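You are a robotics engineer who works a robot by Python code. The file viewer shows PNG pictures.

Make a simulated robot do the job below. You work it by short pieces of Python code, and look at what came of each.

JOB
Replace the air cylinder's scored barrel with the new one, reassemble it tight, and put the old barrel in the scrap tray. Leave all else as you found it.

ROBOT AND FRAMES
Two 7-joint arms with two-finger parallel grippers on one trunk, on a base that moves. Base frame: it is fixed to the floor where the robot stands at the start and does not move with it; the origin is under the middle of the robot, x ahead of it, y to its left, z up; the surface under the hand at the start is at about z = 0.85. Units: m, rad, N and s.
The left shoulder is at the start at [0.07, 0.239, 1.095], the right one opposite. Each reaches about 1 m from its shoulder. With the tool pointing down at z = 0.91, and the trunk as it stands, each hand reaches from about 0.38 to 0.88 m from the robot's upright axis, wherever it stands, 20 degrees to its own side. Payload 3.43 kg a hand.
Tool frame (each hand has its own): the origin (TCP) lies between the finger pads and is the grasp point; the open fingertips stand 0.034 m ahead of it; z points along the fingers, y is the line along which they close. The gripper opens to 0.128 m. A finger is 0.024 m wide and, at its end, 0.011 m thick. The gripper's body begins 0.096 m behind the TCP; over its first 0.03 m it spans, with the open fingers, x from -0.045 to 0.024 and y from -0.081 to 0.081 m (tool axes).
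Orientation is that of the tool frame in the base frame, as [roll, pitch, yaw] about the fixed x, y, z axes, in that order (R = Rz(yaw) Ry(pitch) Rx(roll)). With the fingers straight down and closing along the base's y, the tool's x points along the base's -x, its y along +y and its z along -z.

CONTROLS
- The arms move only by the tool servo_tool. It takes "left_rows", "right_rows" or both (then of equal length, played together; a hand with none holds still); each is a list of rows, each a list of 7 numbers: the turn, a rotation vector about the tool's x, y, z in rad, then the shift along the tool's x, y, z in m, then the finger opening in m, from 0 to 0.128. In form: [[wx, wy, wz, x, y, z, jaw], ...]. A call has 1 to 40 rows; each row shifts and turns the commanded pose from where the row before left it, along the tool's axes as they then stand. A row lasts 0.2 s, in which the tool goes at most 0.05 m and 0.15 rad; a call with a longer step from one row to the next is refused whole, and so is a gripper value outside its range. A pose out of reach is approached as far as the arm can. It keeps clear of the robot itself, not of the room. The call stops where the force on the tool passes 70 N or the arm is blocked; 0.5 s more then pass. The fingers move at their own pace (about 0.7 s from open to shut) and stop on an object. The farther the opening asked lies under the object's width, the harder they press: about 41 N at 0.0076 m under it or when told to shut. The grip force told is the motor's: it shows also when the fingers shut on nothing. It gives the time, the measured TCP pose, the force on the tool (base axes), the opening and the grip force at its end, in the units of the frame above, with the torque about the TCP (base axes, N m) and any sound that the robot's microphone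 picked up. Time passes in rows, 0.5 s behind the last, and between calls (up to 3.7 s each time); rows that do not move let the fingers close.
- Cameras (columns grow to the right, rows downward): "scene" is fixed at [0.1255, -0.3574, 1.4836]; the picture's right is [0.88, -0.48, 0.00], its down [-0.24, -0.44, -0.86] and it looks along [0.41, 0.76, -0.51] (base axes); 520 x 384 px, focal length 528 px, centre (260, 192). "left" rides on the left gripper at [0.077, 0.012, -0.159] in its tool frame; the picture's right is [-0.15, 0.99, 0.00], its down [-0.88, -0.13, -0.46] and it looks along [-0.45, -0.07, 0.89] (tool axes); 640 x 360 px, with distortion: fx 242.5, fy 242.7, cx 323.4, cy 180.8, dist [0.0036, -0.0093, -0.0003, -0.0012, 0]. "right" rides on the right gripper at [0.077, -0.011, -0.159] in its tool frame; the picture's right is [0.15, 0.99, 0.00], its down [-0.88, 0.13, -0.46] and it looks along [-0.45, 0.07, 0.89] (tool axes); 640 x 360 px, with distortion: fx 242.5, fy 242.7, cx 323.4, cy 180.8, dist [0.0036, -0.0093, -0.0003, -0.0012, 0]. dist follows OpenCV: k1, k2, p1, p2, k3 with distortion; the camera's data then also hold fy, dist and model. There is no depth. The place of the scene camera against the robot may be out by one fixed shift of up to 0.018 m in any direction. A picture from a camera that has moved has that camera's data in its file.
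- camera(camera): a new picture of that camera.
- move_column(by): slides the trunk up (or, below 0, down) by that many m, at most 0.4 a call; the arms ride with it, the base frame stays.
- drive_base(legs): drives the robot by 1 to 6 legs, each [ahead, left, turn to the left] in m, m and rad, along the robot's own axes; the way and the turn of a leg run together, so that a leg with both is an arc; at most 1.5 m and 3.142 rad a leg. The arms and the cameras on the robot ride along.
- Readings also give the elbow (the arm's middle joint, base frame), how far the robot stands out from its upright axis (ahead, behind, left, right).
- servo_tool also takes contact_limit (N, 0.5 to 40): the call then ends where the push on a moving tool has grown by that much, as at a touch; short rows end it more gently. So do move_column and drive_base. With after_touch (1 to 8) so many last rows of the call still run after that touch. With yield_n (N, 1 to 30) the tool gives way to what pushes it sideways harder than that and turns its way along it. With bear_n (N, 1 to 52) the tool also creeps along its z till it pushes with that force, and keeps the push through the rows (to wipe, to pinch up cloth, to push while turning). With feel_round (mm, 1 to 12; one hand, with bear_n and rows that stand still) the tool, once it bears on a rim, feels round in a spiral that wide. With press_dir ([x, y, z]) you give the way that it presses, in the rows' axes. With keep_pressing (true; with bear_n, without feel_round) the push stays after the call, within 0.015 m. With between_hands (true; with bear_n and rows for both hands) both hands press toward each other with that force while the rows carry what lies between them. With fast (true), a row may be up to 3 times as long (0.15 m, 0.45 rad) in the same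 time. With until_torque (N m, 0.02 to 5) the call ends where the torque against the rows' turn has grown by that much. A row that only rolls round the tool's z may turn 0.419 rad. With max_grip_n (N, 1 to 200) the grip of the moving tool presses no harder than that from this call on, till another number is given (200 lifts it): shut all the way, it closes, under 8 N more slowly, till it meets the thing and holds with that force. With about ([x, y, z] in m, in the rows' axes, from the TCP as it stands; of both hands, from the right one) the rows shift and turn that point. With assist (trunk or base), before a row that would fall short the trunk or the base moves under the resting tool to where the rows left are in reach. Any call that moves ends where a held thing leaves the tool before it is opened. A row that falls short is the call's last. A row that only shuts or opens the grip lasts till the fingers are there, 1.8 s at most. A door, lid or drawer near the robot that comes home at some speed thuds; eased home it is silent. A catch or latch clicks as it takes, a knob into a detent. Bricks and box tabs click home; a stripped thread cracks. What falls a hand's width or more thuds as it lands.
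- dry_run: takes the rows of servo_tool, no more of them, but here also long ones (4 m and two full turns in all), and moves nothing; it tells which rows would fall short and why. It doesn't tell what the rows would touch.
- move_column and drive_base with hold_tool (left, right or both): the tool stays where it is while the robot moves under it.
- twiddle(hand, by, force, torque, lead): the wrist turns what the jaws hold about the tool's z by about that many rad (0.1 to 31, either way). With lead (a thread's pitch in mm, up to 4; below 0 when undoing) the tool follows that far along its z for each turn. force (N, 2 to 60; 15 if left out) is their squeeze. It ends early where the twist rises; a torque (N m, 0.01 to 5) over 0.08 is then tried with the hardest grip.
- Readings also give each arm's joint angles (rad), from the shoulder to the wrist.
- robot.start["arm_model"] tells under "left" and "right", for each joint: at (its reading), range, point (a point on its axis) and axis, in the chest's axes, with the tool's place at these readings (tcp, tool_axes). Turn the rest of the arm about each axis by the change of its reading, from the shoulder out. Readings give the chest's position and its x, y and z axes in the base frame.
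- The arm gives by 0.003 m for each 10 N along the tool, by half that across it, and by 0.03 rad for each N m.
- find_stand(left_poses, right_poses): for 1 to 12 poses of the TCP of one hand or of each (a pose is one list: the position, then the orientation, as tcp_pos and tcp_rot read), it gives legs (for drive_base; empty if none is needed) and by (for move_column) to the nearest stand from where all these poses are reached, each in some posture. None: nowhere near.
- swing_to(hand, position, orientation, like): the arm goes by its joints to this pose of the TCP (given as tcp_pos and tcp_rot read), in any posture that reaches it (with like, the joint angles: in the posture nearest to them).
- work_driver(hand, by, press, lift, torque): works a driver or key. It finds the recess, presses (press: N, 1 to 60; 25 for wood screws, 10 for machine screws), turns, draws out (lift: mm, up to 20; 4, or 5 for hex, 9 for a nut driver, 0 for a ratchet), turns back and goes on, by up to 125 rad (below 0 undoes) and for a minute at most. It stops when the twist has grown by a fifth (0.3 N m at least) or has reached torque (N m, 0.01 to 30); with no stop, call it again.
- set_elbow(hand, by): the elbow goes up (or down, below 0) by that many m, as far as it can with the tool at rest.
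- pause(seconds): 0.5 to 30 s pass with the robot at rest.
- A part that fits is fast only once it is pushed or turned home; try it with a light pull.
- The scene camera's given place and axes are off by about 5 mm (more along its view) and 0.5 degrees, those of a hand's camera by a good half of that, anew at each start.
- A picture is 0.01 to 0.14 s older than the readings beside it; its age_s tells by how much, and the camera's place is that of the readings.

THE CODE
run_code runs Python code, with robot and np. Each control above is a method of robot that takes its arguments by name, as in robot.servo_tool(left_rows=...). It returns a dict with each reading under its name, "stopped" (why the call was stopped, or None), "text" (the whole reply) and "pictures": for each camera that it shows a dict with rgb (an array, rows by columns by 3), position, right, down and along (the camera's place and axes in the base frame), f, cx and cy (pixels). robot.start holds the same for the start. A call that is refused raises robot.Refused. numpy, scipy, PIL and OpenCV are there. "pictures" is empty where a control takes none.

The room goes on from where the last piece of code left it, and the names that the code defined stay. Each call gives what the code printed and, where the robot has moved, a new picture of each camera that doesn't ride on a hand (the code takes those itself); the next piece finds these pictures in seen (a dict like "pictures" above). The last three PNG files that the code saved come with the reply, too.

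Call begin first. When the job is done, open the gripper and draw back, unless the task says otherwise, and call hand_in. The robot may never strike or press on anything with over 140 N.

Request:
begin()

```text
The code runs in /workdir/runs/start0.
time_s: 0.0
left_tcp_pos: [0.3978, 0.4168, 1.1108]
left_tcp_rot: [3.141, -0.002, -3.141]
left_contact_force: [-0.6, 0.2, 0.2]
left_wrist_torque: [-0.03, 0.02, -0.01]
left_grip_width: 0.1278
left_grip_force: 0.1
left_joint angles: [2.224, 1.269, -1.548, 2.094, 2.094, -2.012, 0.946]
left_elbow: [0.1955, 0.6392, 1.1889]
right_tcp_pos: [0.6756, 0.0742, 1.1255]
right_tcp_rot: [-3.14, -0.001, -3.14]
right_contact_force: [0.4, -0.2, 0.2]
right_wrist_torque: [-0.01, 0.02, 0.02]
right_grip_width: 0.1282
right_grip_force: 0.0
right_joint angles: [1.923, -0.089, -1.389, 0.817, -1.407, 1.911, -2.175]
right_elbow: [0.4657, -0.1699, 1.2478]
trunk travel left (down, up): [-0.575, 0.365]
robot x, y, heading: [-0.0008, -0.0006, 0.0]
stands out: [0.731, 0.299, 0.716, 0.302]
chest position: [0.0038, 0.003, 1.0941]
chest axes: [[1.0, 0.0, -0.0038], [0.0, 1.0, -0.0022], [0.0038, 0.0022, 1.0]]
at 0 s; pictures: scene
```

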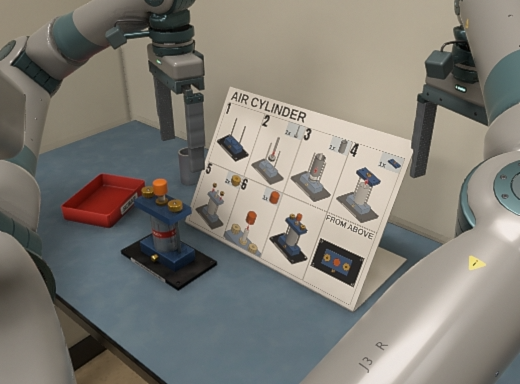

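```python
from PIL import Image
import cv2, json
print(robot.start.keys())
print({k:v for k,v in robot.start.items() if k not in ('pictures','text')})
def save(p,name,scale=1,crop=None):
    im=Image.fromarray(p['rgb'])
    if crop: im=im.crop(crop)
    if scale!=1: im=im.resize((int(im.width*scale),int(im.height*scale)),Image.LANCZOS)
    im.save(name)
s=robot.start['pictures']['scene']
print({k:v for k,v in s.items() if k!='rgb'})
save(s,'scene.png',3,(40,60,440,340))
l=robot.camera(camera='left'); r=robot.camera(camera='right')
print(l['text'])
L=l['pictures']['left'];R=r['pictures']['right']
print({k:v for k,v in L.items() if k!='rgb'})
save(L,'l.png',2);save(R,'r.png',2)
```

```text
dict_keys(['stopped', 'text', 'time_s', 'left_tcp_pos', 'left_tcp_rot', 'left_contact_force', 'left_wrist_torque', 'left_grip_width', 'left_grip_force', 'left_joint angles', 'left_elbow', 'right_tcp_pos', 'right_tcp_rot', 'right_contact_force', 'right_wrist_torque', 'right_grip_width', 'right_grip_force', 'right_joint angles', 'right_elbow', 'trunk travel left (down, up)', 'robot x, y, heading', 'stands out', 'chest position', 'chest axes', 'pictures', 'arm_model'])
{'stopped': None, 'time_s': 0.0, 'left_tcp_pos': [0.3978, 0.4168, 1.1108], 'left_tcp_rot': [3.141, -0.002, -3.141], 'left_contact_force': [-0.6, 0.2, 0.2], 'left_wrist_torque': [-0.03, 0.02, -0.01], 'left_grip_width': 0.1278, 'left_grip_force': 0.1, 'left_joint angles': [2.224, 1.269, -1.548, 2.094, 2.094, -2.012, 0.946], 'left_elbow': [0.1955, 0.6392, 1.1889], 'right_tcp_pos': [0.6756, 0.0742, 1.1255], 'right_tcp_rot': [-3.14, -0.001, -3.14], 'right_contact_force': [0.4, -0.2, 0.2], 'right_wrist_torque': [-0.01, 0.02, 0.02], 'right_grip_width': 0.1282, 'right_grip_force': 0.0, 'right_joint angles': [1.923, -0.089, -1.389, 0.817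, -1.407, 1.911, -2.175], 'right_elbow': [0.4657, -0.1699, 1.2478], 'trunk travel left (down, up)': [-0.575, 0.365], 'robot x, y, heading': [-0.0008, -0.0006, 0.0], 'stands out': [0.731, 0.299, 0.716, 0.302], 'chest position': [0.0038, 0.003, 1.0941], 'chest axes': [[1.0, 0.0, -0.0038], [0.0, 1.0, -0.0022], [0.0038, 0.0022, 1.0]], 'arm_model': {'left': {'at': [2.22355, 1.26903, -1.54881, 2.09352, 2.09457, -2.01184, 0.94632], 'range': [[-1.15192, 2.96706], [-0.40143, 2.56563], [-2.56563, 2.56563], [0.03491, 2.51327], [-2.86234, 2.86234], [-2.00713, 2.00713], [-3.00197, 3.00197]], 'point': [[0.0659, 0.1609, 0.001], [0.0659, 0.237, 0.0011], [0.0961, 0.3597, 0.0247], [0.191, 0.6361, 0.0993], [0.2664, 0.5791, 0.1604], [0.3868, 0.4108, 0.2583], [0.3871, 0.411, 0.2033]], 'axis': [[0.0, -1.0, -0.0022], [-0.6104, -0.0018, 0.7921], [-0.2355, -0.9544, -0.1836], [0.6269, -0.0048, -0.7791], [-0.5259, 0.7352, -0.4277], [-0.8113, -0.5846, -0.0073], [-0.0064, -0.0035, 1.0]], 'slides': [False, False, False, False, False, False, False], 'tcp': [0.3883, 0.4117, 0.0223], 'tool_axes': [[-1.0, 0.0, -0.0064], [0.0, 1.0, 0.0035], [0.0064, 0.0035, -1.0]]}, 'right': {'at': [1.923, -0.08954, -1.38928, 0.81699, -1.40708, 1.91148, -2.17433], 'range': [[-1.15192, 2.96706], [-0.40143, 2.56563], [-2.56563, 2.56563], [0.03491, 2.51327], [-2.86234, 2.86234], [-2.00713, 2.00713], [-3.00197, 3.00197]], 'point': [[0.0659, -0.1657, 0.0002], [0.0659, -0.2419, 0.0001], [0.1859, -0.2305, 0.0447], [0.4611, -0.1719, 0.1534], [0.544, -0.1083, 0.1952], [0.666, 0.069, 0.2731], [0.6663, 0.0692, 0.2181]], 'axis': [[0.0, -1.0, -0.0022], [0.3484, 0.0021, -0.9373], [0.9336, 0.0886, 0.3472], [-0.3276, -0.1819, 0.9271], [0.533, 0.7746, 0.3403], [-0.8231, 0.5679, -0.0035], [0.0066, 0.0034, -1.0]], 'slides': [False, False, False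, False, False, False, False], 'tcp': [0.6675, 0.0698, 0.0371], 'tool_axes': [[-1.0, 0.0005, -0.0066], [0.0005, 1.0, 0.0034], [0.0066, 0.0034, -1.0]]}}}
{'position': array([ 0.1255, -0.3574,  1.4836]), 'right': array([ 0.8776, -0.4793,  0.    ]), 'down': array([-0.2424, -0.4438, -0.8627]), 'along': array([ 0.4135,  0.7572, -0.5056]), 'f': 527.5, 'cx': 260.0, 'cy': 192.0, 'age_s': 0.075}
taken
{'position': array([0.3205, 0.4275, 1.2707]), 'right': array([ 1.473e-01,  9.891e-01, -7.000e-04]), 'down': array([ 0.8807, -0.1308,  0.4551]), 'along': array([ 0.4501, -0.0677, -0.8905]), 'f': 242.5, 'cx': 323.4, 'cy': 180.8, 'fy': 242.7, 'dist': array([ 0.0036, -0.0093, -0.0003, -0.0012,  0.    ]), 'model': 'radial', 'age_s': 0.026}
at 0 s; pictures: scene.png, l.png, r.png
```

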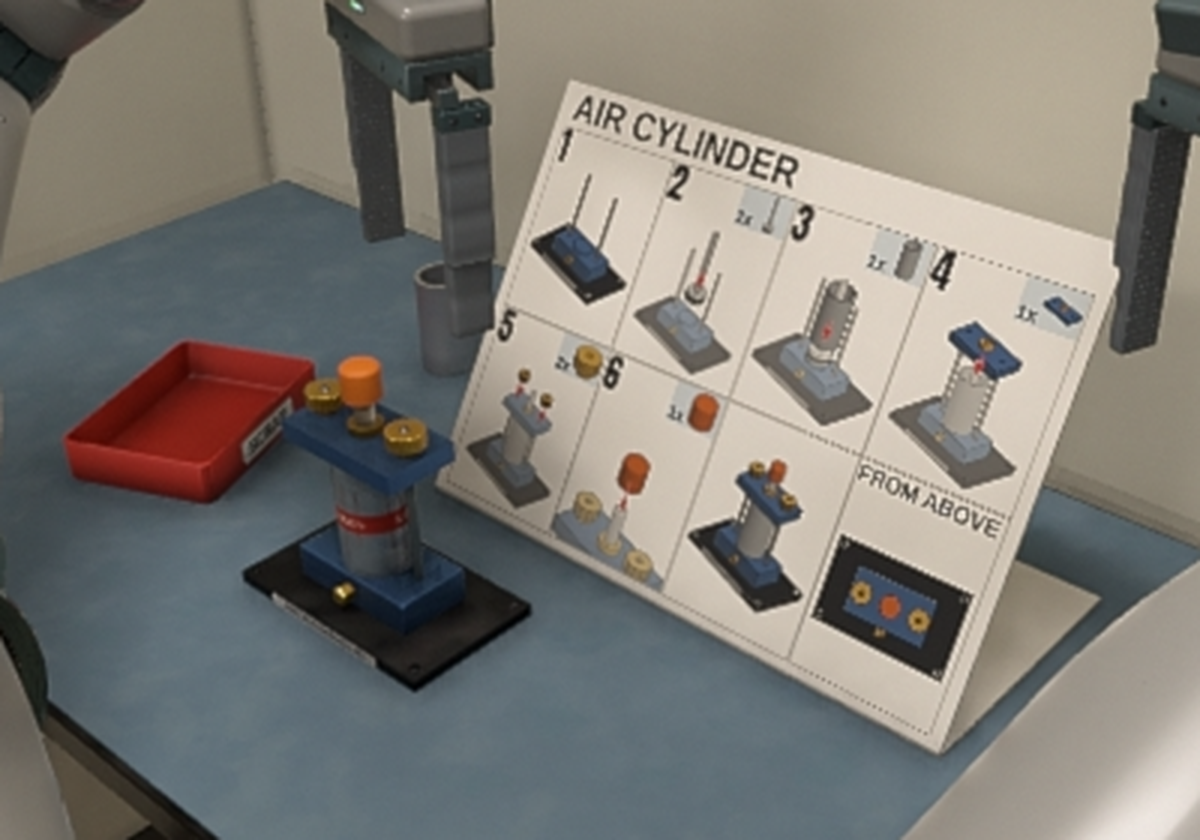

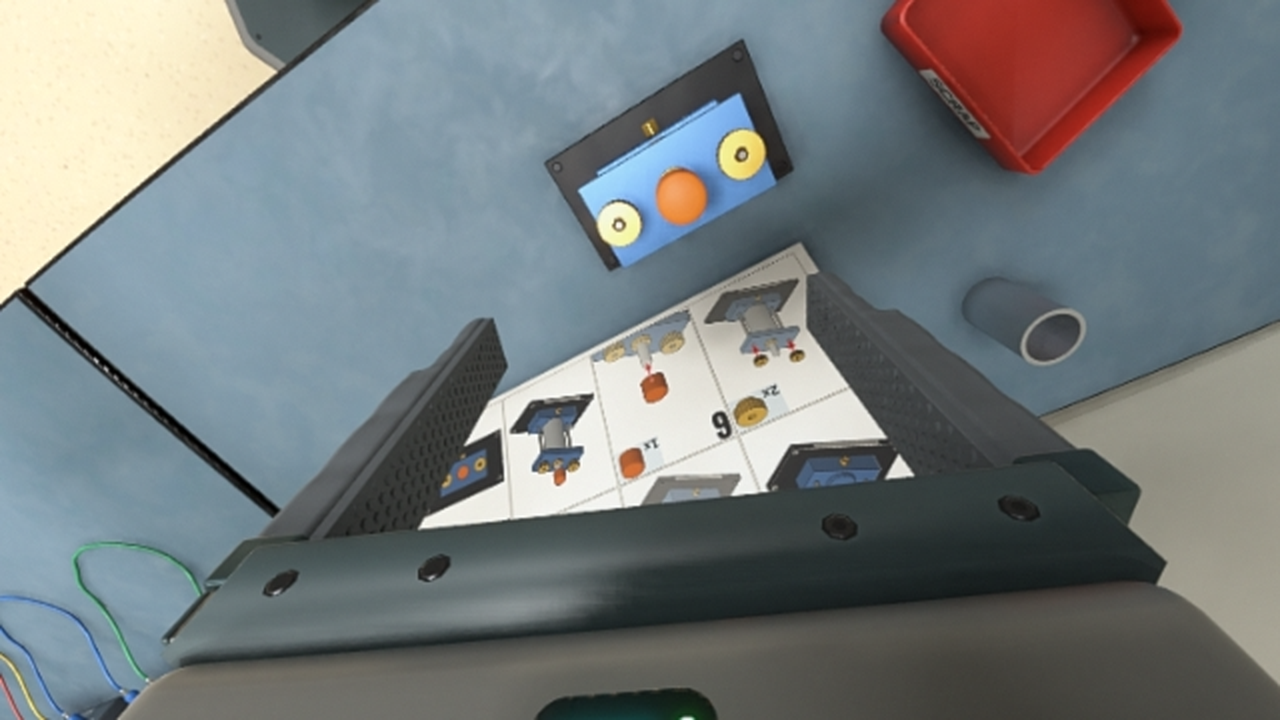

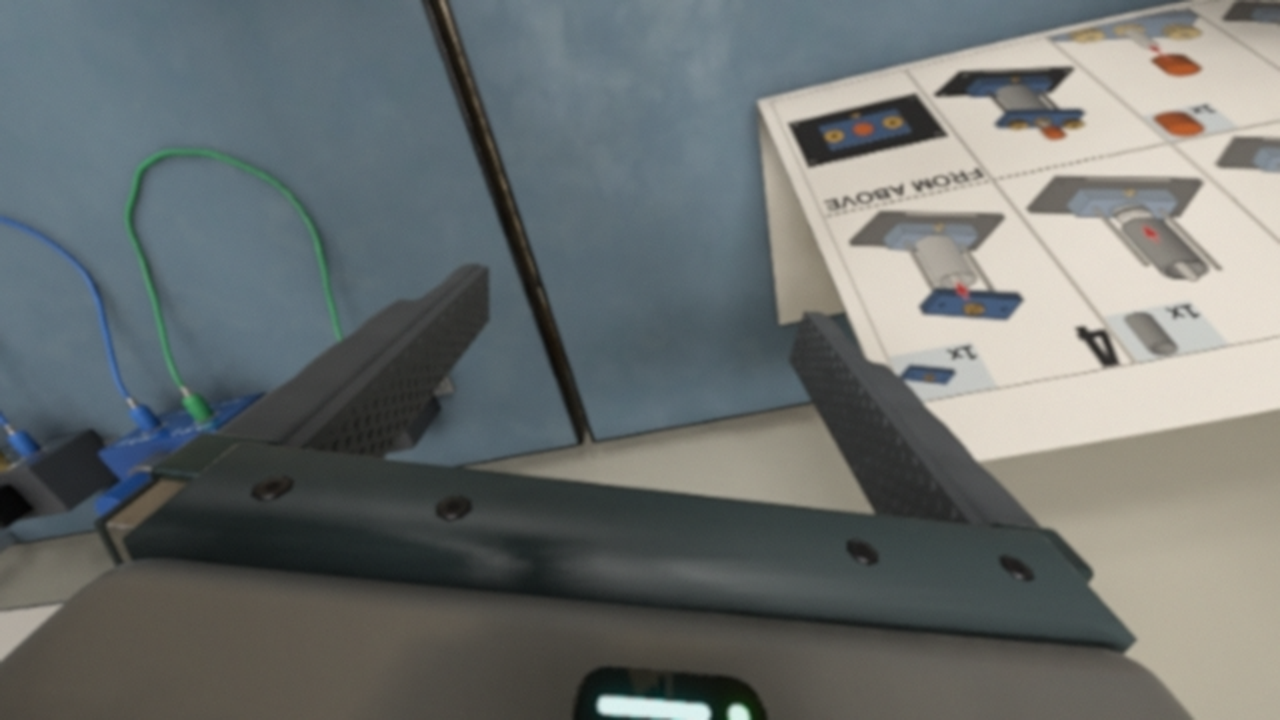

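```python
from scipy.spatial.transform import Rotation as Rot
np.set_printoptions(precision=4,suppress=True,linewidth=150)
def ray(p,u,v):
    if 'dist' in p:
        K=np.array([[p['f'],0,p['cx']],[0,p['fy'],p['cy']],[0,0,1]])
        x,y=cv2.undistortPoints(np.array([[[u,v]]],float),K,np.array(p['dist']))[0,0]
    else:
        x,y=(u-p['cx'])/p['f'],(v-p['cy'])/p['f']
    d=np.array(p['along'])+x*np.array(p['right'])+y*np.array(p['down'])
    return np.array(p['position']),d/np.linalg.norm(d)
def onz(p,u,v,z):
    o,d=ray(p,u,v); return o+d*(z-o[2])/d[2]
def proj(p,X):
    X=np.atleast_2d(X)-p['position']
    c=np.stack([X@p['right'],X@p['down'],X@p['along']],1)
    if 'dist' in p:
        K=np.array([[p['f'],0,p['cx']],[0,p['fy'],p['cy']],[0,0,1]])
        return cv2.projectPoints(c,np.zeros(3),np.zeros(3),K,np.array(p['dist']))[0][:,0]
    return np.stack([p['cx']+p['f']*c[:,0]/c[:,2],p['cy']+p['f']*c[:,1]/c[:,2]],1)
def tri(obs):
    A=np.zeros((3,3));b=np.zeros(3);rs=[]
    for p,u,v in obs:
        o,d=ray(p,u,v);M=np.eye(3)-np.outer(d,d);A+=M;b+=M@o;rs.append((o,M))
    X=np.linalg.solve(A,b)
    return X,[round(float(np.linalg.norm(M@(X-o))),4) for o,M in rs]
S0=s;L0=L;R0=R
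def sc(u,v): return (S0,40+u/3,60+v/3)
def lc(u,v): return (L0,u/2,v/2)
print('knob top',tri([sc(360,365),lc(681,198)]))
print('nut far',tri([sc(323,388),lc(741,154)]))
print('nut near',tri([sc(405,430),lc(619,224)]))
print('plate corner near',tri([sc(415,684),lc(546,162)]))
print('plate corner',tri([sc(243,574),lc(743,40)]))
print('plate corner',tri([sc(531,607),lc(610,269)]))
print('barrel bottom',onz(*sc(450,360),0.85), onz(*lc(995,310),.85))
print('barrel top',tri([sc(445,275),lc(1053,336)]))
print('tray',[onz(*sc(*q),0.85) for q in [(72,475),(207,500),(310,400)]])
print('board bottom',onz(*sc(437,488),0.85),onz(*sc(940,755),0.85), onz(*lc(805,243),0.85))
print('board top',tri([sc(1113,243),(R0,985/2,460/2)]))
print('edge',onz(*lc(20,290),.85),onz(*lc(375,0),.85))
```

```text
knob top (array([0.3588, 0.4381, 1.0298]), [0.0005, 0.0005])
nut far (array([0.3455, 0.4725, 1.0007]), [0.0005, 0.0005])
nut near (array([0.3718, 0.4043, 0.9996]), [0.0002, 0.0002])
plate corner near (array([0.3431, 0.3446, 0.864 ]), [0.0008, 0.0008])
plate corner (array([0.285 , 0.5013, 0.8629]), [0.0002, 0.0002])
plate corner (array([0.4339, 0.3784, 0.864 ]), [0.0006, 0.0006])
barrel bottom [0.52   0.7259 0.85  ] [0.5276 0.7225 0.85  ]
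barrel top (array([0.5151, 0.7111, 0.9347]), [0.0008, 0.0008])
tray [array([0.2125, 0.6971, 0.85  ]), array([0.2904, 0.6176, 0.85  ]), array([0.3985, 0.7183, 0.85  ])]
board bottom [0.4399 0.5535 0.85  ] [0.5897 0.1591 0.85  ] [0.4393 0.5481 0.85  ]
board top (array([0.7002, 0.2046, 1.1322]), [0.007, 0.007])
edge [ 0.3751 -0.1651  0.85  ] [0.2214 0.2481 0.85  ]
at 0 s; pictures: none, as the robot has not moved
```

```python
state={'r':robot.start}
def upd(r):
    if 'left_tcp_pos' in r: state['r']=r
    return r
def pose(h):
    r=state['r']; return np.array(r[h+'_tcp_pos']),Rot.from_euler('xyz',r[h+'_tcp_rot']).as_matrix()
jaw={'left':0.128,'right':0.128}
def mkrows(p0,R0,p1,R1,j,step=0.03,astep=0.12,n=None):
    w=Rot.from_matrix(R0.T@R1).as_rotvec(); d=np.array(p1)-p0
    if n is None: n=int(max(1,np.ceil(np.linalg.norm(d)/step),np.ceil(np.linalg.norm(w)/astep)))
    rows=[];R=R0.copy()
    for i in range(n):
        rows.append([float(x) for x in list(w/n)+list(R.T@(d/n))+[j]]); R=R@Rot.from_rotvec(w/n).as_matrix()
    return rows
def brief(r,h):
    print('t',r.get('time_s'),'stop',r['stopped'],'pos',r[h+'_tcp_pos'],'rot',r[h+'_tcp_rot'],'F',r[h+'_contact_force'],'T',r[h+'_wrist_torque'],'w',r[h+'_grip_width'],'gf',r[h+'_grip_force'])
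    ex=[l for l in r['text'].split('\n') if not l.startswith(('left_','right_','time_s','trunk travel','robot x','stands out','chest'))]
    if ex: print('   ',' | '.join(ex))
def goto(h,p1,R1=None,j=None,step=0.03,astep=0.12,dry=False,quiet=False,**kw):
    p0,R0=pose(h)
    if R1 is None: R1=R0
    if j is None: j=jaw[h]
    rows=mkrows(p0,R0,p1,R1,j,step,astep)
    if dry:
        print(robot.dry_run(**{h+'_rows':rows[:40]})['text']);return
    jaw[h]=j
    for i in range(0,len(rows),40):
        r=upd(robot.servo_tool(**{h+'_rows':rows[i:i+40]},**kw))
        if r['stopped']: break
    if not quiet or r['stopped']: brief(r,h)
    return r
TH=np.radians(21.0)
U=np.array([np.cos(TH),np.sin(TH),0]);V=np.array([-np.sin(TH),np.cos(TH),0]);Z=np.array([0,0,1.])
def B(u,v,z): return u*U+v*V+z*Z
def uvz(p): return np.array([p@U,p@V,p[2]])
def down(yaw,tilt=0):
    # yaw: heading of the tool's -x; tilt>0 points the fingers ahead (toward the heading)
    return Rot.from_euler('z',yaw).as_matrix()@Rot.from_euler('y',-tilt).as_matrix()@np.diag([-1.,1,-1])
def cam(h,name=None,scale=2,crop=None):
    p=robot.camera(camera=h)['pictures'][h]
    if name: save(p,name,scale,crop)
    return p
print(down(TH,0.7))
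goto('left',B(0.56,0.2,1.14),down(TH,0.8),dry=True)
```

```text
[[-0.714  -0.3584  0.6014]
 [-0.2741  0.9336  0.2309]
 [-0.6442  0.     -0.7648]]
every row is in reach
at 0 s; pictures: scene
```

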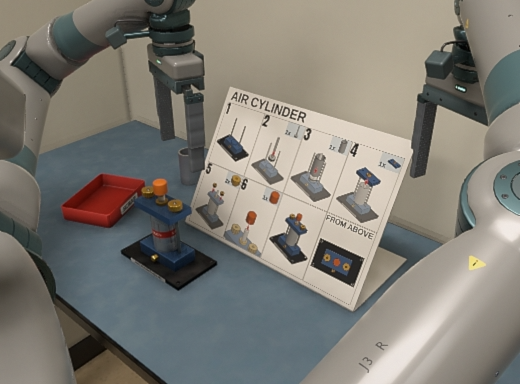

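```python
r=goto('left',B(0.58,0.2,1.12),down(TH,0.8))
print(r['left_joint angles'])
P1=cam('left','l.png',3,(100,0,540,280))
```

```text
t 3.0 stop None pos [0.4667, 0.3929, 1.1204] rot [-3.133, 0.799, -2.771] F [-0.3, 0.0, -0.2] T [0.01, -0.03, -0.01] w 0.1278 gf 0.1
    left joints allow a turn about the tool's z of: [4.363, -1.396]
[2.236, 1.262, -1.539, 2.492, 1.41, -1.796, 1.484]
at 3 s; pictures: scene, l.png
```

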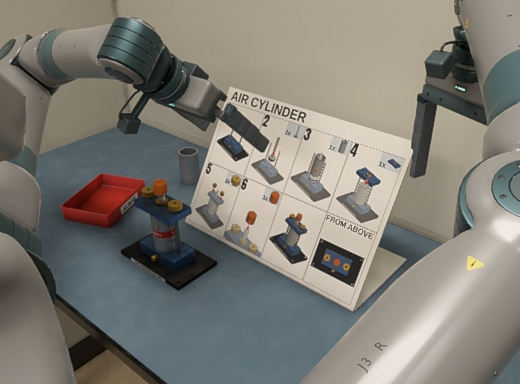

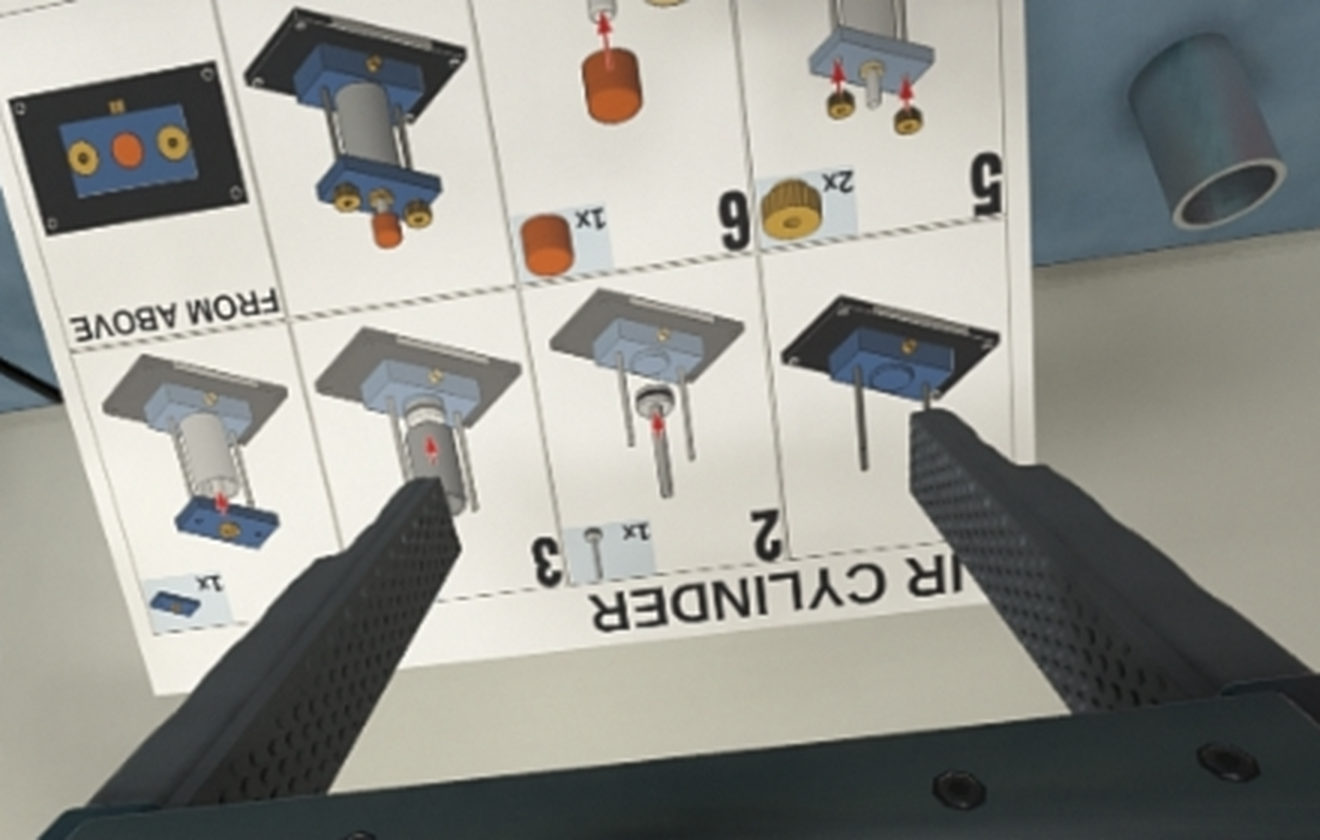

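```python
def saver(p,name,scale=1,crop=None):
    im=Image.fromarray(p['rgb'])
    if crop: im=im.crop(crop)
    im=im.resize((int(im.width*scale),int(im.height*scale)),Image.LANCZOS).rotate(180)
    im.save(name)
r=goto('left',B(0.625,0.21,1.075),down(TH,0.8))
P2=cam('left'); saver(P2,'a.png',3,(100,0,540,260))
r=goto('left',B(0.61,0.20,1.03),down(TH,0.55),dry=True)
```

```text
t 4.2 stop None pos [0.5079, 0.4203, 1.0761] rot [3.134, 0.804, -2.781] F [-0.5, 0.9, 0.8] T [-0.02, 0.02, -0.02] w 0.1278 gf 0.1
    left joints allow a turn about the tool's z of: [4.363, -1.571]
every row is in reach
at 4 s; pictures: scene, a.png
```

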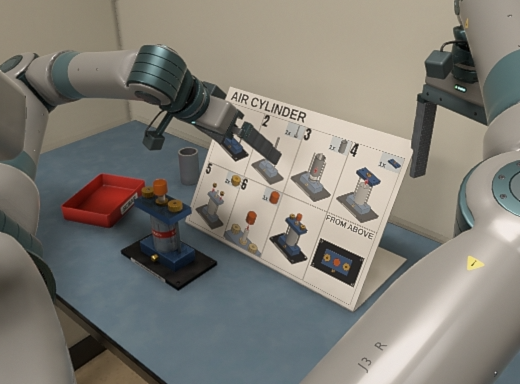

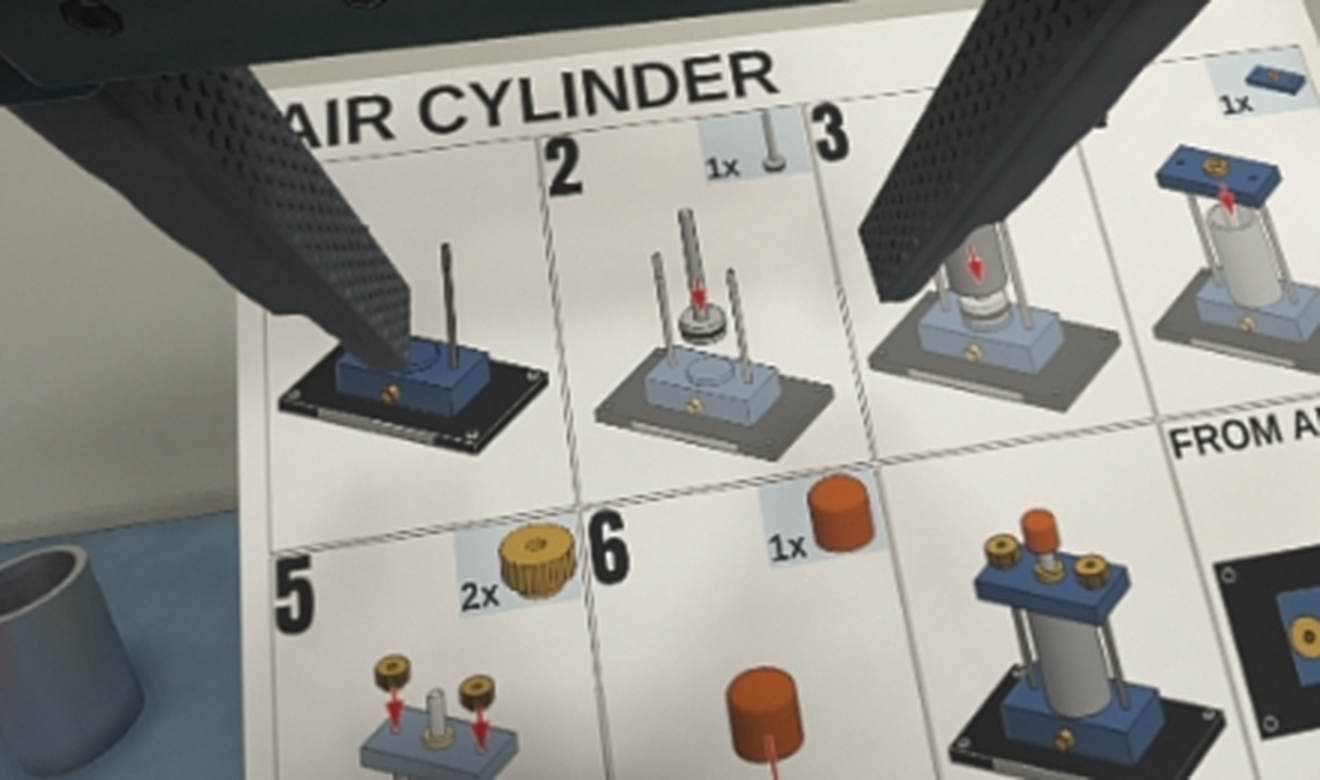

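```python
import time
r=goto('left',B(0.56,0.21,1.14),down(TH,0.6))
YW=TH-np.pi/2
C=np.array([0.3588,0.4381,0])
print(uvz(C))
def eul(R): return [float(x) for x in Rot.from_matrix(R).as_euler('xyz')]
def P6(p,R): return [float(x) for x in p]+eul(R)
poses=[P6(C+[0,0,z],down(YW)) for z in (0.93,1.02,1.15)]+[P6([0.52,0.715,0.91],down(YW)),P6([0.3,0.7,0.92],down(YW)),P6(B(0.45,0.1,0.88),down(YW))]
print(robot.find_stand(left_poses=poses)['text'])
for p in [C+[0,0,1.15],C+[0,0,1.02],C+[0,0,0.93],[0.52,0.715,0.91],[0.3,0.7,0.92],B(0.45,0.1,0.88)]:
    goto('left',p,down(YW),dry=True)
```

```text
t 5.6 stop None pos [0.4476, 0.3968, 1.141] rot [3.141, 0.6, -2.776] F [0.8, 0.0, -0.8] T [-0.03, 0.0, 0.04] w 0.1278 gf 0.1
    left joints allow a turn about the tool's z of: [4.363, -1.571]
[0.492  0.2804 0.    ]
legs: [[0.0, 0.075, 0.0]]
by: 0.0
every row is in reach
every row is in reach
every row is in reach
every row is in reach
every row is in reach
every row is in reach
at 6 s; pictures: scene
```

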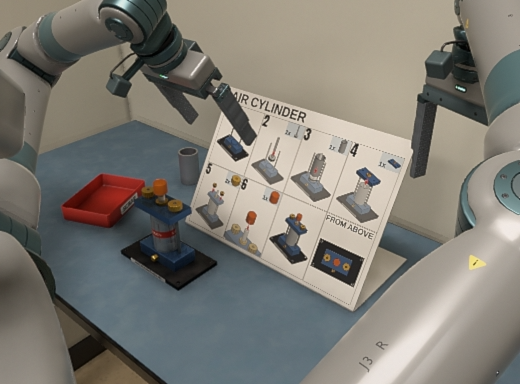

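```python
r=goto('left',C+[0,0,1.13],down(YW)); print(r['left_joint angles'],r['chest position'])
r=goto('left',C+[0,0,1.09],down(YW)); print(r['left_joint angles'],r['chest position'])
A1=cam('left','a.png',4,(220,40,420,220))
print(A1['position'],uvz(A1['position']))
```

```text
t 9.0 stop None pos [0.3603, 0.4383, 1.1299] rot [3.14, 0.003, 1.938] F [-0.5, 1.3, -1.6] T [0.01, 0.02, 0.0] w 0.1278 gf 0.1
    left joints allow a turn about the tool's z of: [2.618, -3.316]
[2.613, 1.323, -1.894, 2.112, 2.166, -2.018, -0.318] [0.0055, 0.0029, 1.0948]
t 9.9 stop None pos [0.3587, 0.4389, 1.0895] rot [-3.14, 0.003, 1.939] F [0.3, -0.1, -0.6] T [-0.01, 0.02, -0.01] w 0.1278 gf 0.1
    left joints allow a turn about the tool's z of: [2.618, -3.316]
[2.552, 1.379, -1.902, 2.19, 2.105, -1.967, -0.309] [0.0054, 0.003, 1.0948]
[0.342  0.5127 1.2469] [0.503  0.3561 1.2469]
at 10 s; pictures: scene, a.png
```

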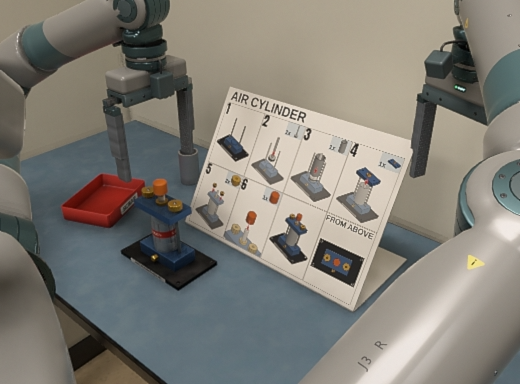

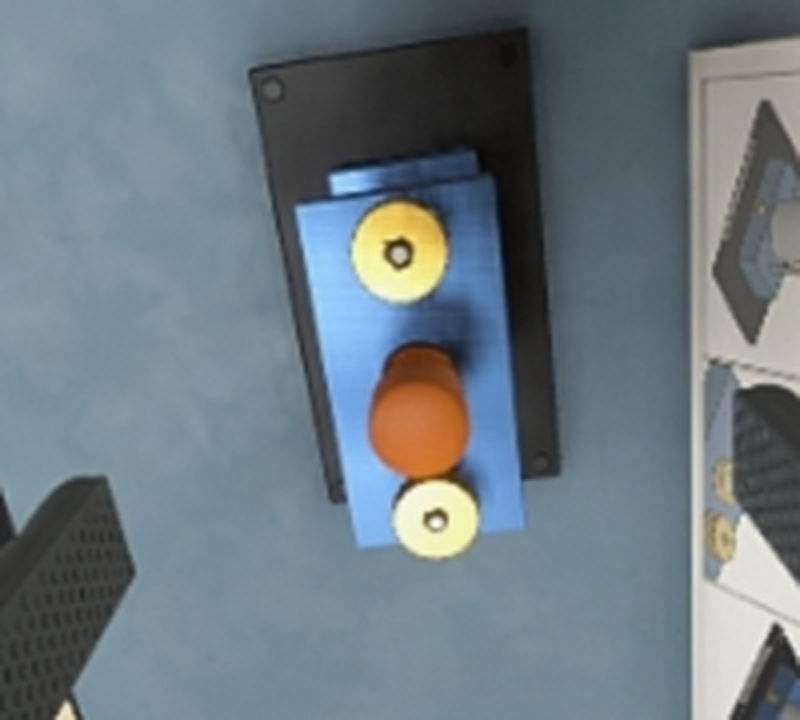

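```python
r=upd(robot.move_column(by=0.12)); brief(r,'left'); brief(r,'right')
r=goto('left',C+[0,0,1.09],down(YW)); print(r['left_joint angles'],r['chest position'],r['left_elbow'])
for p in [C+[0,0,0.93],[0.52,0.715,0.91],[0.3,0.7,0.92],B(0.45,0.1,0.88)]:
    goto('left',p,down(YW),dry=True)
views=[]
def snap(h='left'):
    p=cam(h); p['tcp'],p['R']=pose(h); return p
views.append(snap())
for yaw in (YW+np.pi/2,YW+np.pi*0.8):
    r=goto('left',C+[0,0,1.09],down(yaw),astep=0.14); views.append(snap())
print(r['left_joint angles'])
def tile(ps,name,cen,half=60,scale=5,cols=3):
    ims=[]
    for p in ps:
        u,v=proj(p,cen)[0]; u=int(round(u));v=int(round(v))
        im=Image.fromarray(p['rgb']).crop((u-half,v-half,u+half,v+half)).resize((2*half*scale,)*2,Image.BICUBIC); ims.append(im)
        print('origin',u-half,v-half)
    w=2*half*scale; rows=(len(ims)+cols-1)//cols
    T=Image.new('RGB',(w*min(cols,len(ims)),w*rows))
    for i,im in enumerate(ims): T.paste(im,((i%cols)*w,(i//cols)*w))
    T.save(name)
tile(views,'a.png',C+[0,0,1.0],half=65,scale=4)
```

```text
t 11.9 stop None pos [0.358, 0.4382, 1.2085] rot [-3.14, 0.003, 1.939] F [0.2, -0.3, 0.0] T [0.0, 0.0, 0.01] w 0.1278 gf 0.1
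t 11.9 stop None pos [0.6772, 0.0744, 1.245] rot [-3.14, -0.001, -3.14] F [0.3, 0.4, 0.0] T [0.02, 0.01, 0.01] w 0.1282 gf 0.0
t 13.4 stop None pos [0.3584, 0.438, 1.0915] rot [3.14, -0.005, 1.942] F [-0.7, -0.1, -0.3] T [0.02, 0.0, -0.02] w 0.1278 gf 0.2
    left joints allow a turn about the tool's z of: [2.618, -3.316]
[2.37, 1.501, -2.005, 2.356, 1.862, -1.792, -0.326] [0.0042, 0.0028, 1.2146] [0.1204, 0.665, 1.2487]
every row is in reach
every row is in reach
every row is in reach
every row is in reach
t 16.2 stop None pos [0.3579, 0.4387, 1.0897] rot [3.139, -0.006, -2.775] F [-0.2, -0.3, -0.7] T [0.03, -0.01, 0.0] w 0.1278 gf 0.1
    left joints allow a turn about the tool's z of: [4.189, -1.745]
t 18.1 stop None pos [0.3613, 0.4377, 1.0898] rot [-3.141, -0.001, -1.836] F [0.2, 0.1, 0.0] T [0.02, 0.0, 0.0] w 0.1278 gf 0.0
    left joints allow a turn about the tool's z of: [5.061, -0.698]
[2.236, 1.508, -1.885, 2.356, 1.848, -1.785, 2.176]
origin 259 75
origin 258 75
origin 260 75
at 18 s; pictures: scene, a.png
```

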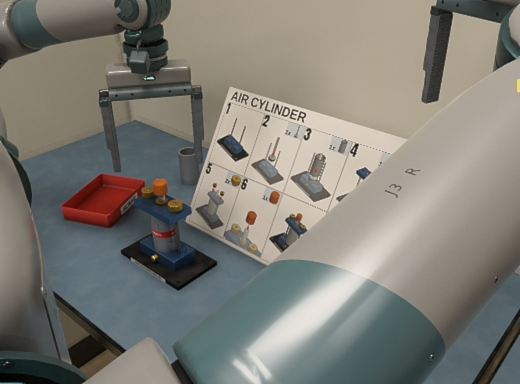

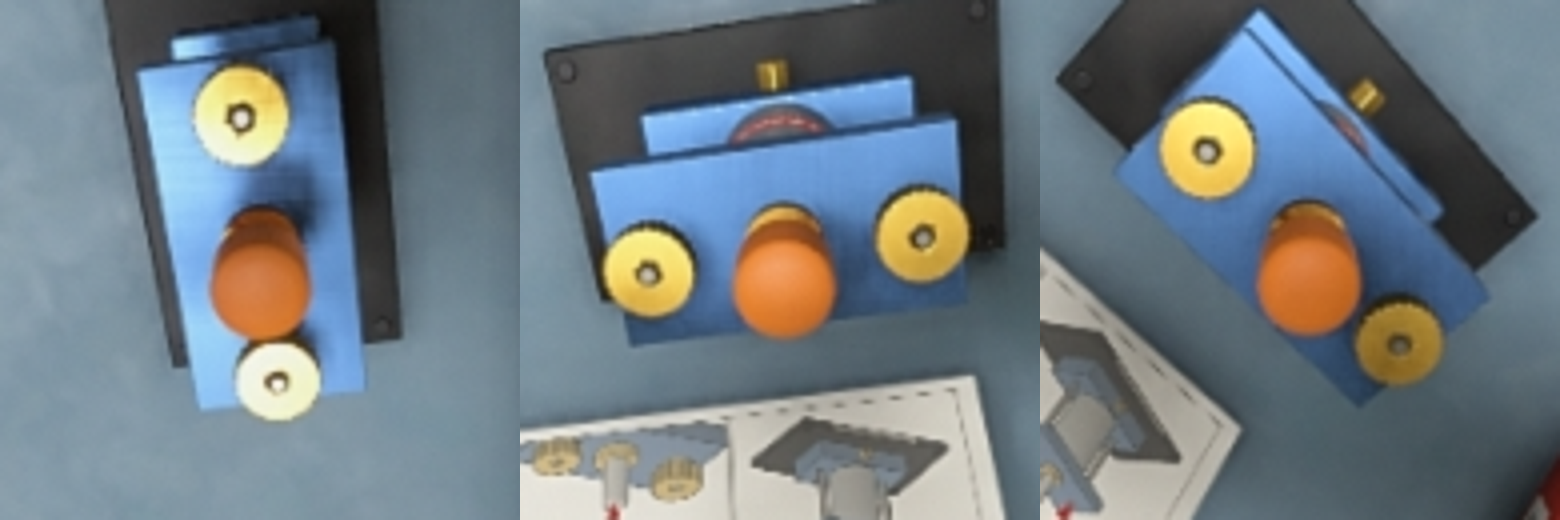

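```python
r=goto('left',C+[0,0,1.09],down(YW-np.pi/2),astep=0.14); views.append(snap())
r=goto('left',C+[0,0,1.09],down(YW-np.pi/4),astep=0.14); views.append(snap())
r=goto('left',C+[0,0,1.13],down(YW),astep=0.14); views.append(snap())
tile(views[3:],'a.png',C+[0,0,1.0],half=65,scale=4)
def lookpose(target,heading,tilt,dist,off=0.0):
    R=down(heading,tilt)
    # camera on a line through the target along tool z (turned by off toward -x)
    d=R[:,2]*np.cos(off)-R[:,0]*np.sin(off)
    campos=np.array(target)-d*dist
    return campos-R@np.array([0.077,0.012,-0.159]),R
for hd,tl in [(TH-0.8,1.0),(TH-0.6,1.2),(TH,1.0),(TH-1.0,1.3)]:
    p,R=lookpose(C+[0,0,0.97],hd,tl,0.26,0.0); print(uvz(p),uvz(p+R@[0.077,0.012,-0.159])); goto('left',p,R,dry=True)
```

```text
t 19.9 stop None pos [0.3578, 0.4379, 1.0887] rot [3.141, -0.001, -0.991] F [-0.2, -0.2, 0.1] T [0.02, -0.02, -0.01] w 0.1278 gf 0.0
    left hand out of reach, approached as far as the arm can: row 7 (row 7: joint 7 at its end (1 is at the shoulder); short by 0.0 m and 0.122 rad) | left joints allow a turn about the tool's z of: [5.934, 0.0]
t 20.1 stop None pos [0.3579, 0.4381, 1.0885] rot [-3.141, -0.002, -0.991] F [-0.6, 0.4, -0.1] T [-0.01, 0.02, 0.0] w 0.1278 gf 0.1
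    left hand out of reach, approached as far as the arm can: row 1 (row 1: joint 7 at its end (1 is at the shoulder); short by 0.0 m and 0.14 rad) | left joints allow a turn about the tool's z of: [5.934, 0.0]
t 20.4 stop None pos [0.3578, 0.4381, 1.0887] rot [-3.141, -0.002, -0.993] F [-0.5, -0.2, -0.5] T [0.03, 0.04, 0.03] w 0.1278 gf 0.1
    left hand out of reach, approached as far as the arm can: row 1 (row 1: joint 7 at its end (1 is at the shoulder); short by 0.002 m and 0.14 rad) | left joints allow a turn about the tool's z of: [5.934, 0.0]
origin 257 77
origin 257 77
origin 257 76
[0.4531 0.3032 1.0894] [0.3395 0.4374 1.1105]
left hand would fall short: row 5, 6, 7, 8, 9, 10, 11, 12, 13, 14, 15, 16, 17, 18, 19, 20, 21, 22, 23 (row 5: joint 4 at its end (1 is at the shoulder); short by 0.002 m and 0.105 rad; the last pose is in reach with the trunk moved by -0.1 m; with assist the robot looks for a place from which the rows are in reach)
[0.4305 0.3079 1.0784] [0.292  0.4172 1.0642]
left hand would fall short: row 4, 5, 6, 7, 8, 9, 10, 11, 12, 13, 14, 15, 16, 17, 18, 19, 20, 21 (row 4: joint 4 at its end (1 is at the shoulder); short by 0.004 m and 0.105 rad; the last pose is in reach with the trunk moved by 0.15 m; with assist the robot looks for a place from which the rows are in reach)
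[0.4486 0.2684 1.0894] [0.2732 0.2804 1.1105]
left hand would fall short: row 4, 5, 6, 7, 8, 9, 10, 11, 12, 13, 14, 15, 16, 17 (row 4: joint 4 at its end (1 is at the shoulder); short by 0.002 m and 0.087 rad; the last pose is in reach with the trunk moved by -0.3 m; with assist the robot looks for a place from which the rows are in reach)
[0.4404 0.3385 1.0712] [0.3566 0.4912 1.0395]
left hand would fall short: row 4, 5, 6, 7, 8, 9, 10, 11, 12, 13, 14, 15, 16, 17, 18, 19, 20, 21, 22, 23, 24 (row 4: joint 4 at its end (1 is at the shoulder); short by 0.004 m and 0.105 rad; another posture of the arm reaches the last pose; with assist the robot looks for a place from which the rows are in reach)
at 20 s; pictures: scene, a.png
```

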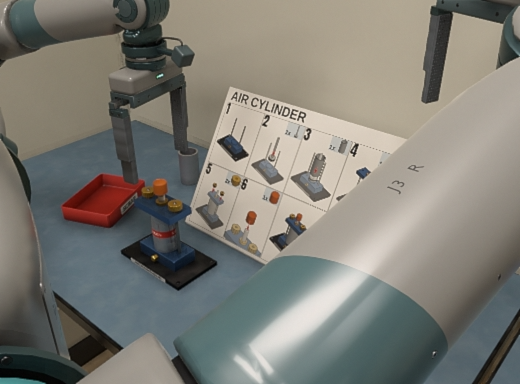

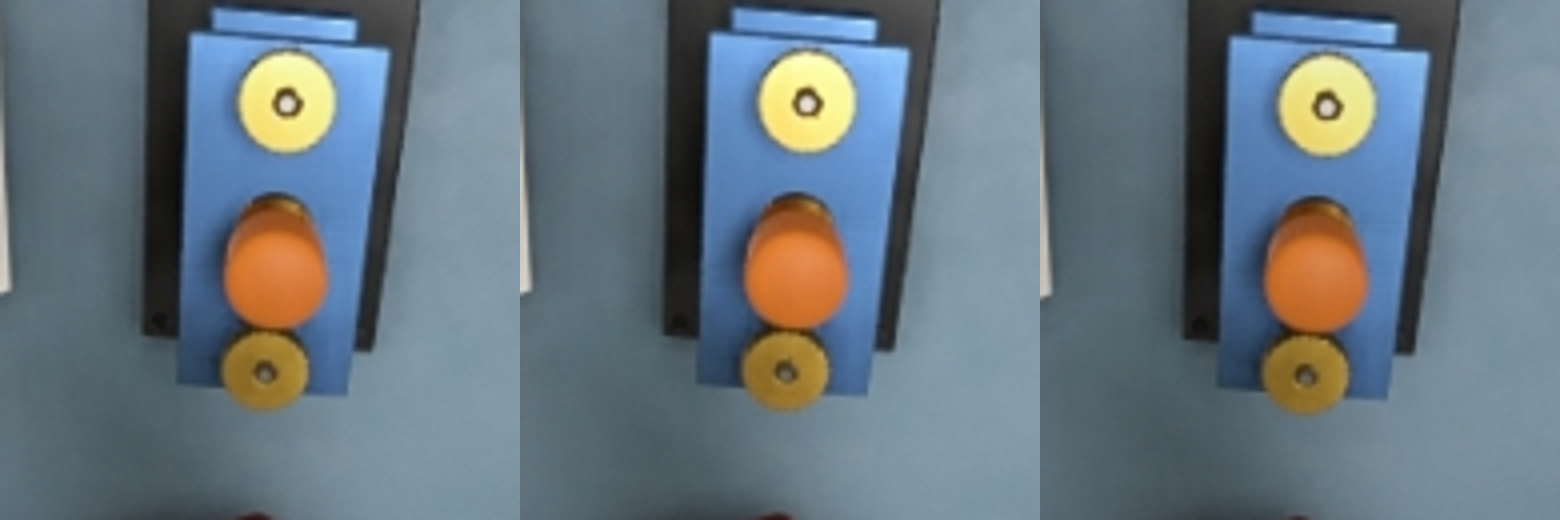

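```python
views=views[:4]
for k,yaw in enumerate((YW+np.pi/2,YW,YW-np.pi/4,YW-np.pi/2)):
    r=goto('left',C+[0,0,1.09],down(yaw),astep=0.14,quiet=True)
    if k>=2: views.append(snap())
r=goto('left',C+[0,0,1.09],down(YW),astep=0.14)
for hd,tl in [(TH-1.57,0.9),(TH-1.3,1.0),(TH-1.57,1.2),(TH-1.2,1.2)]:
    p,R=lookpose(C+[0,0,0.97],hd,tl,0.27,0.0); print(uvz(p),uvz(p+R@[0.077,0.012,-0.159])); goto('left',p,R,dry=True)
tile(views[3:],'a.png',C+[0,0,1.0],half=65,scale=4)
```

```text
t 32.9 stop None pos [0.3593, 0.4374, 1.089] rot [-3.139, 0.0, 1.94] F [0.1, -1.0, 0.9] T [0.03, 0.02, 0.03] w 0.1278 gf 0.0
    left joints allow a turn about the tool's z of: [2.618, -3.316]
[0.4799 0.3195 1.0993] [0.4918 0.4919 1.1378]
every row is in reach
[0.4666 0.3271 1.0948] [0.4312 0.4993 1.1159]
every row is in reach
[0.4799 0.356  1.082 ] [0.4918 0.5321 1.0678]
every row is in reach
[0.4534 0.3465 1.082 ] [0.4008 0.515  1.0678]
every row is in reach
origin 257 77
origin 256 74
origin 259 74
at 33 s; pictures: scene, a.png
```

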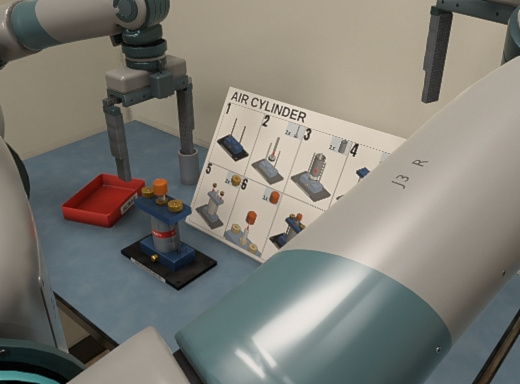

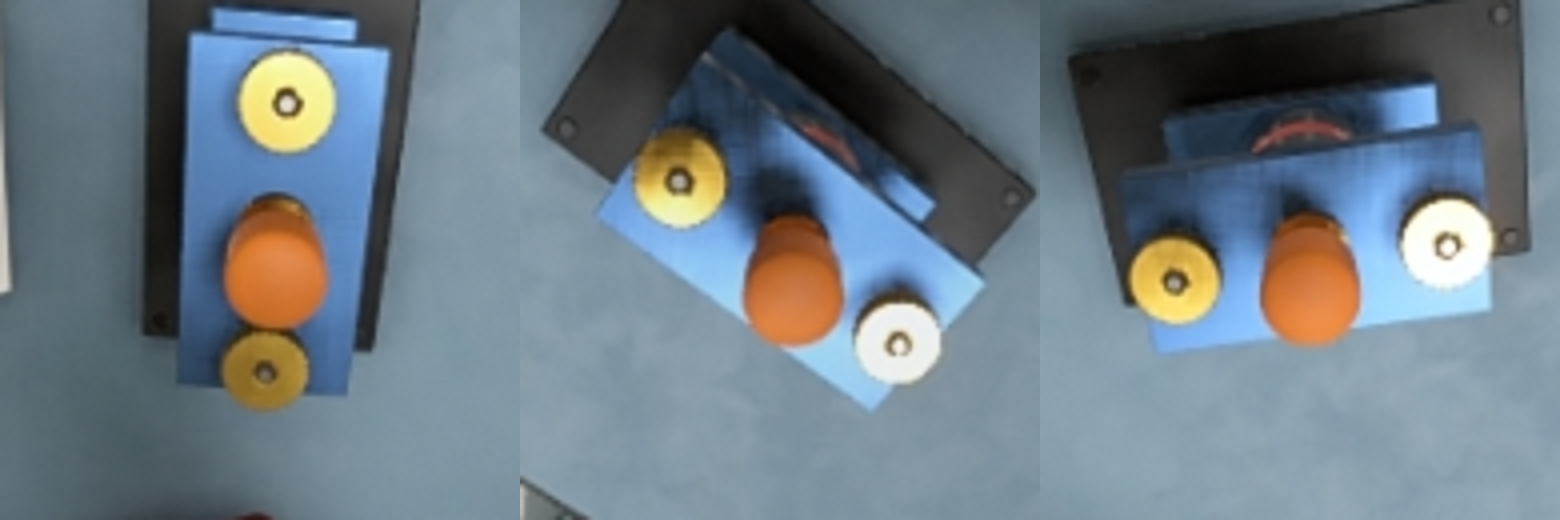

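```python
p,R=lookpose(C+[0,0,0.97],TH-1.2,1.2,0.25,0.1); print(uvz(p))
r=goto('left',p+[0,0,0.03],R)
r=goto('left',p,R); print(r['left_joint angles'])
SV=snap(); saver(SV,'a.png',5,(230,50,420,260))
save(SV,'l.png',2)
```

```text
[0.4573 0.3365 1.051 ]
t 35.5 stop None pos [0.3056, 0.4776, 1.082] rot [3.14, 1.203, 2.306] F [-0.3, 0.2, -0.2] T [0.01, -0.01, 0.0] w 0.1278 gf 0.0
    left joints allow a turn about the tool's z of: [2.443, -4.538]
t 36.3 stop None pos [0.3067, 0.4788, 1.0518] rot [-3.141, 1.203, 2.306] F [-0.3, 0.2, 0.1] T [0.0, 0.02, -0.03] w 0.1278 gf 0.0
    left joints allow a turn about the tool's z of: [2.269, -4.712]
[2.101, 2.351, -1.92, 2.19, 2.309, -1.127, -1.086]
at 36 s; pictures: scene, a.png, l.png
```

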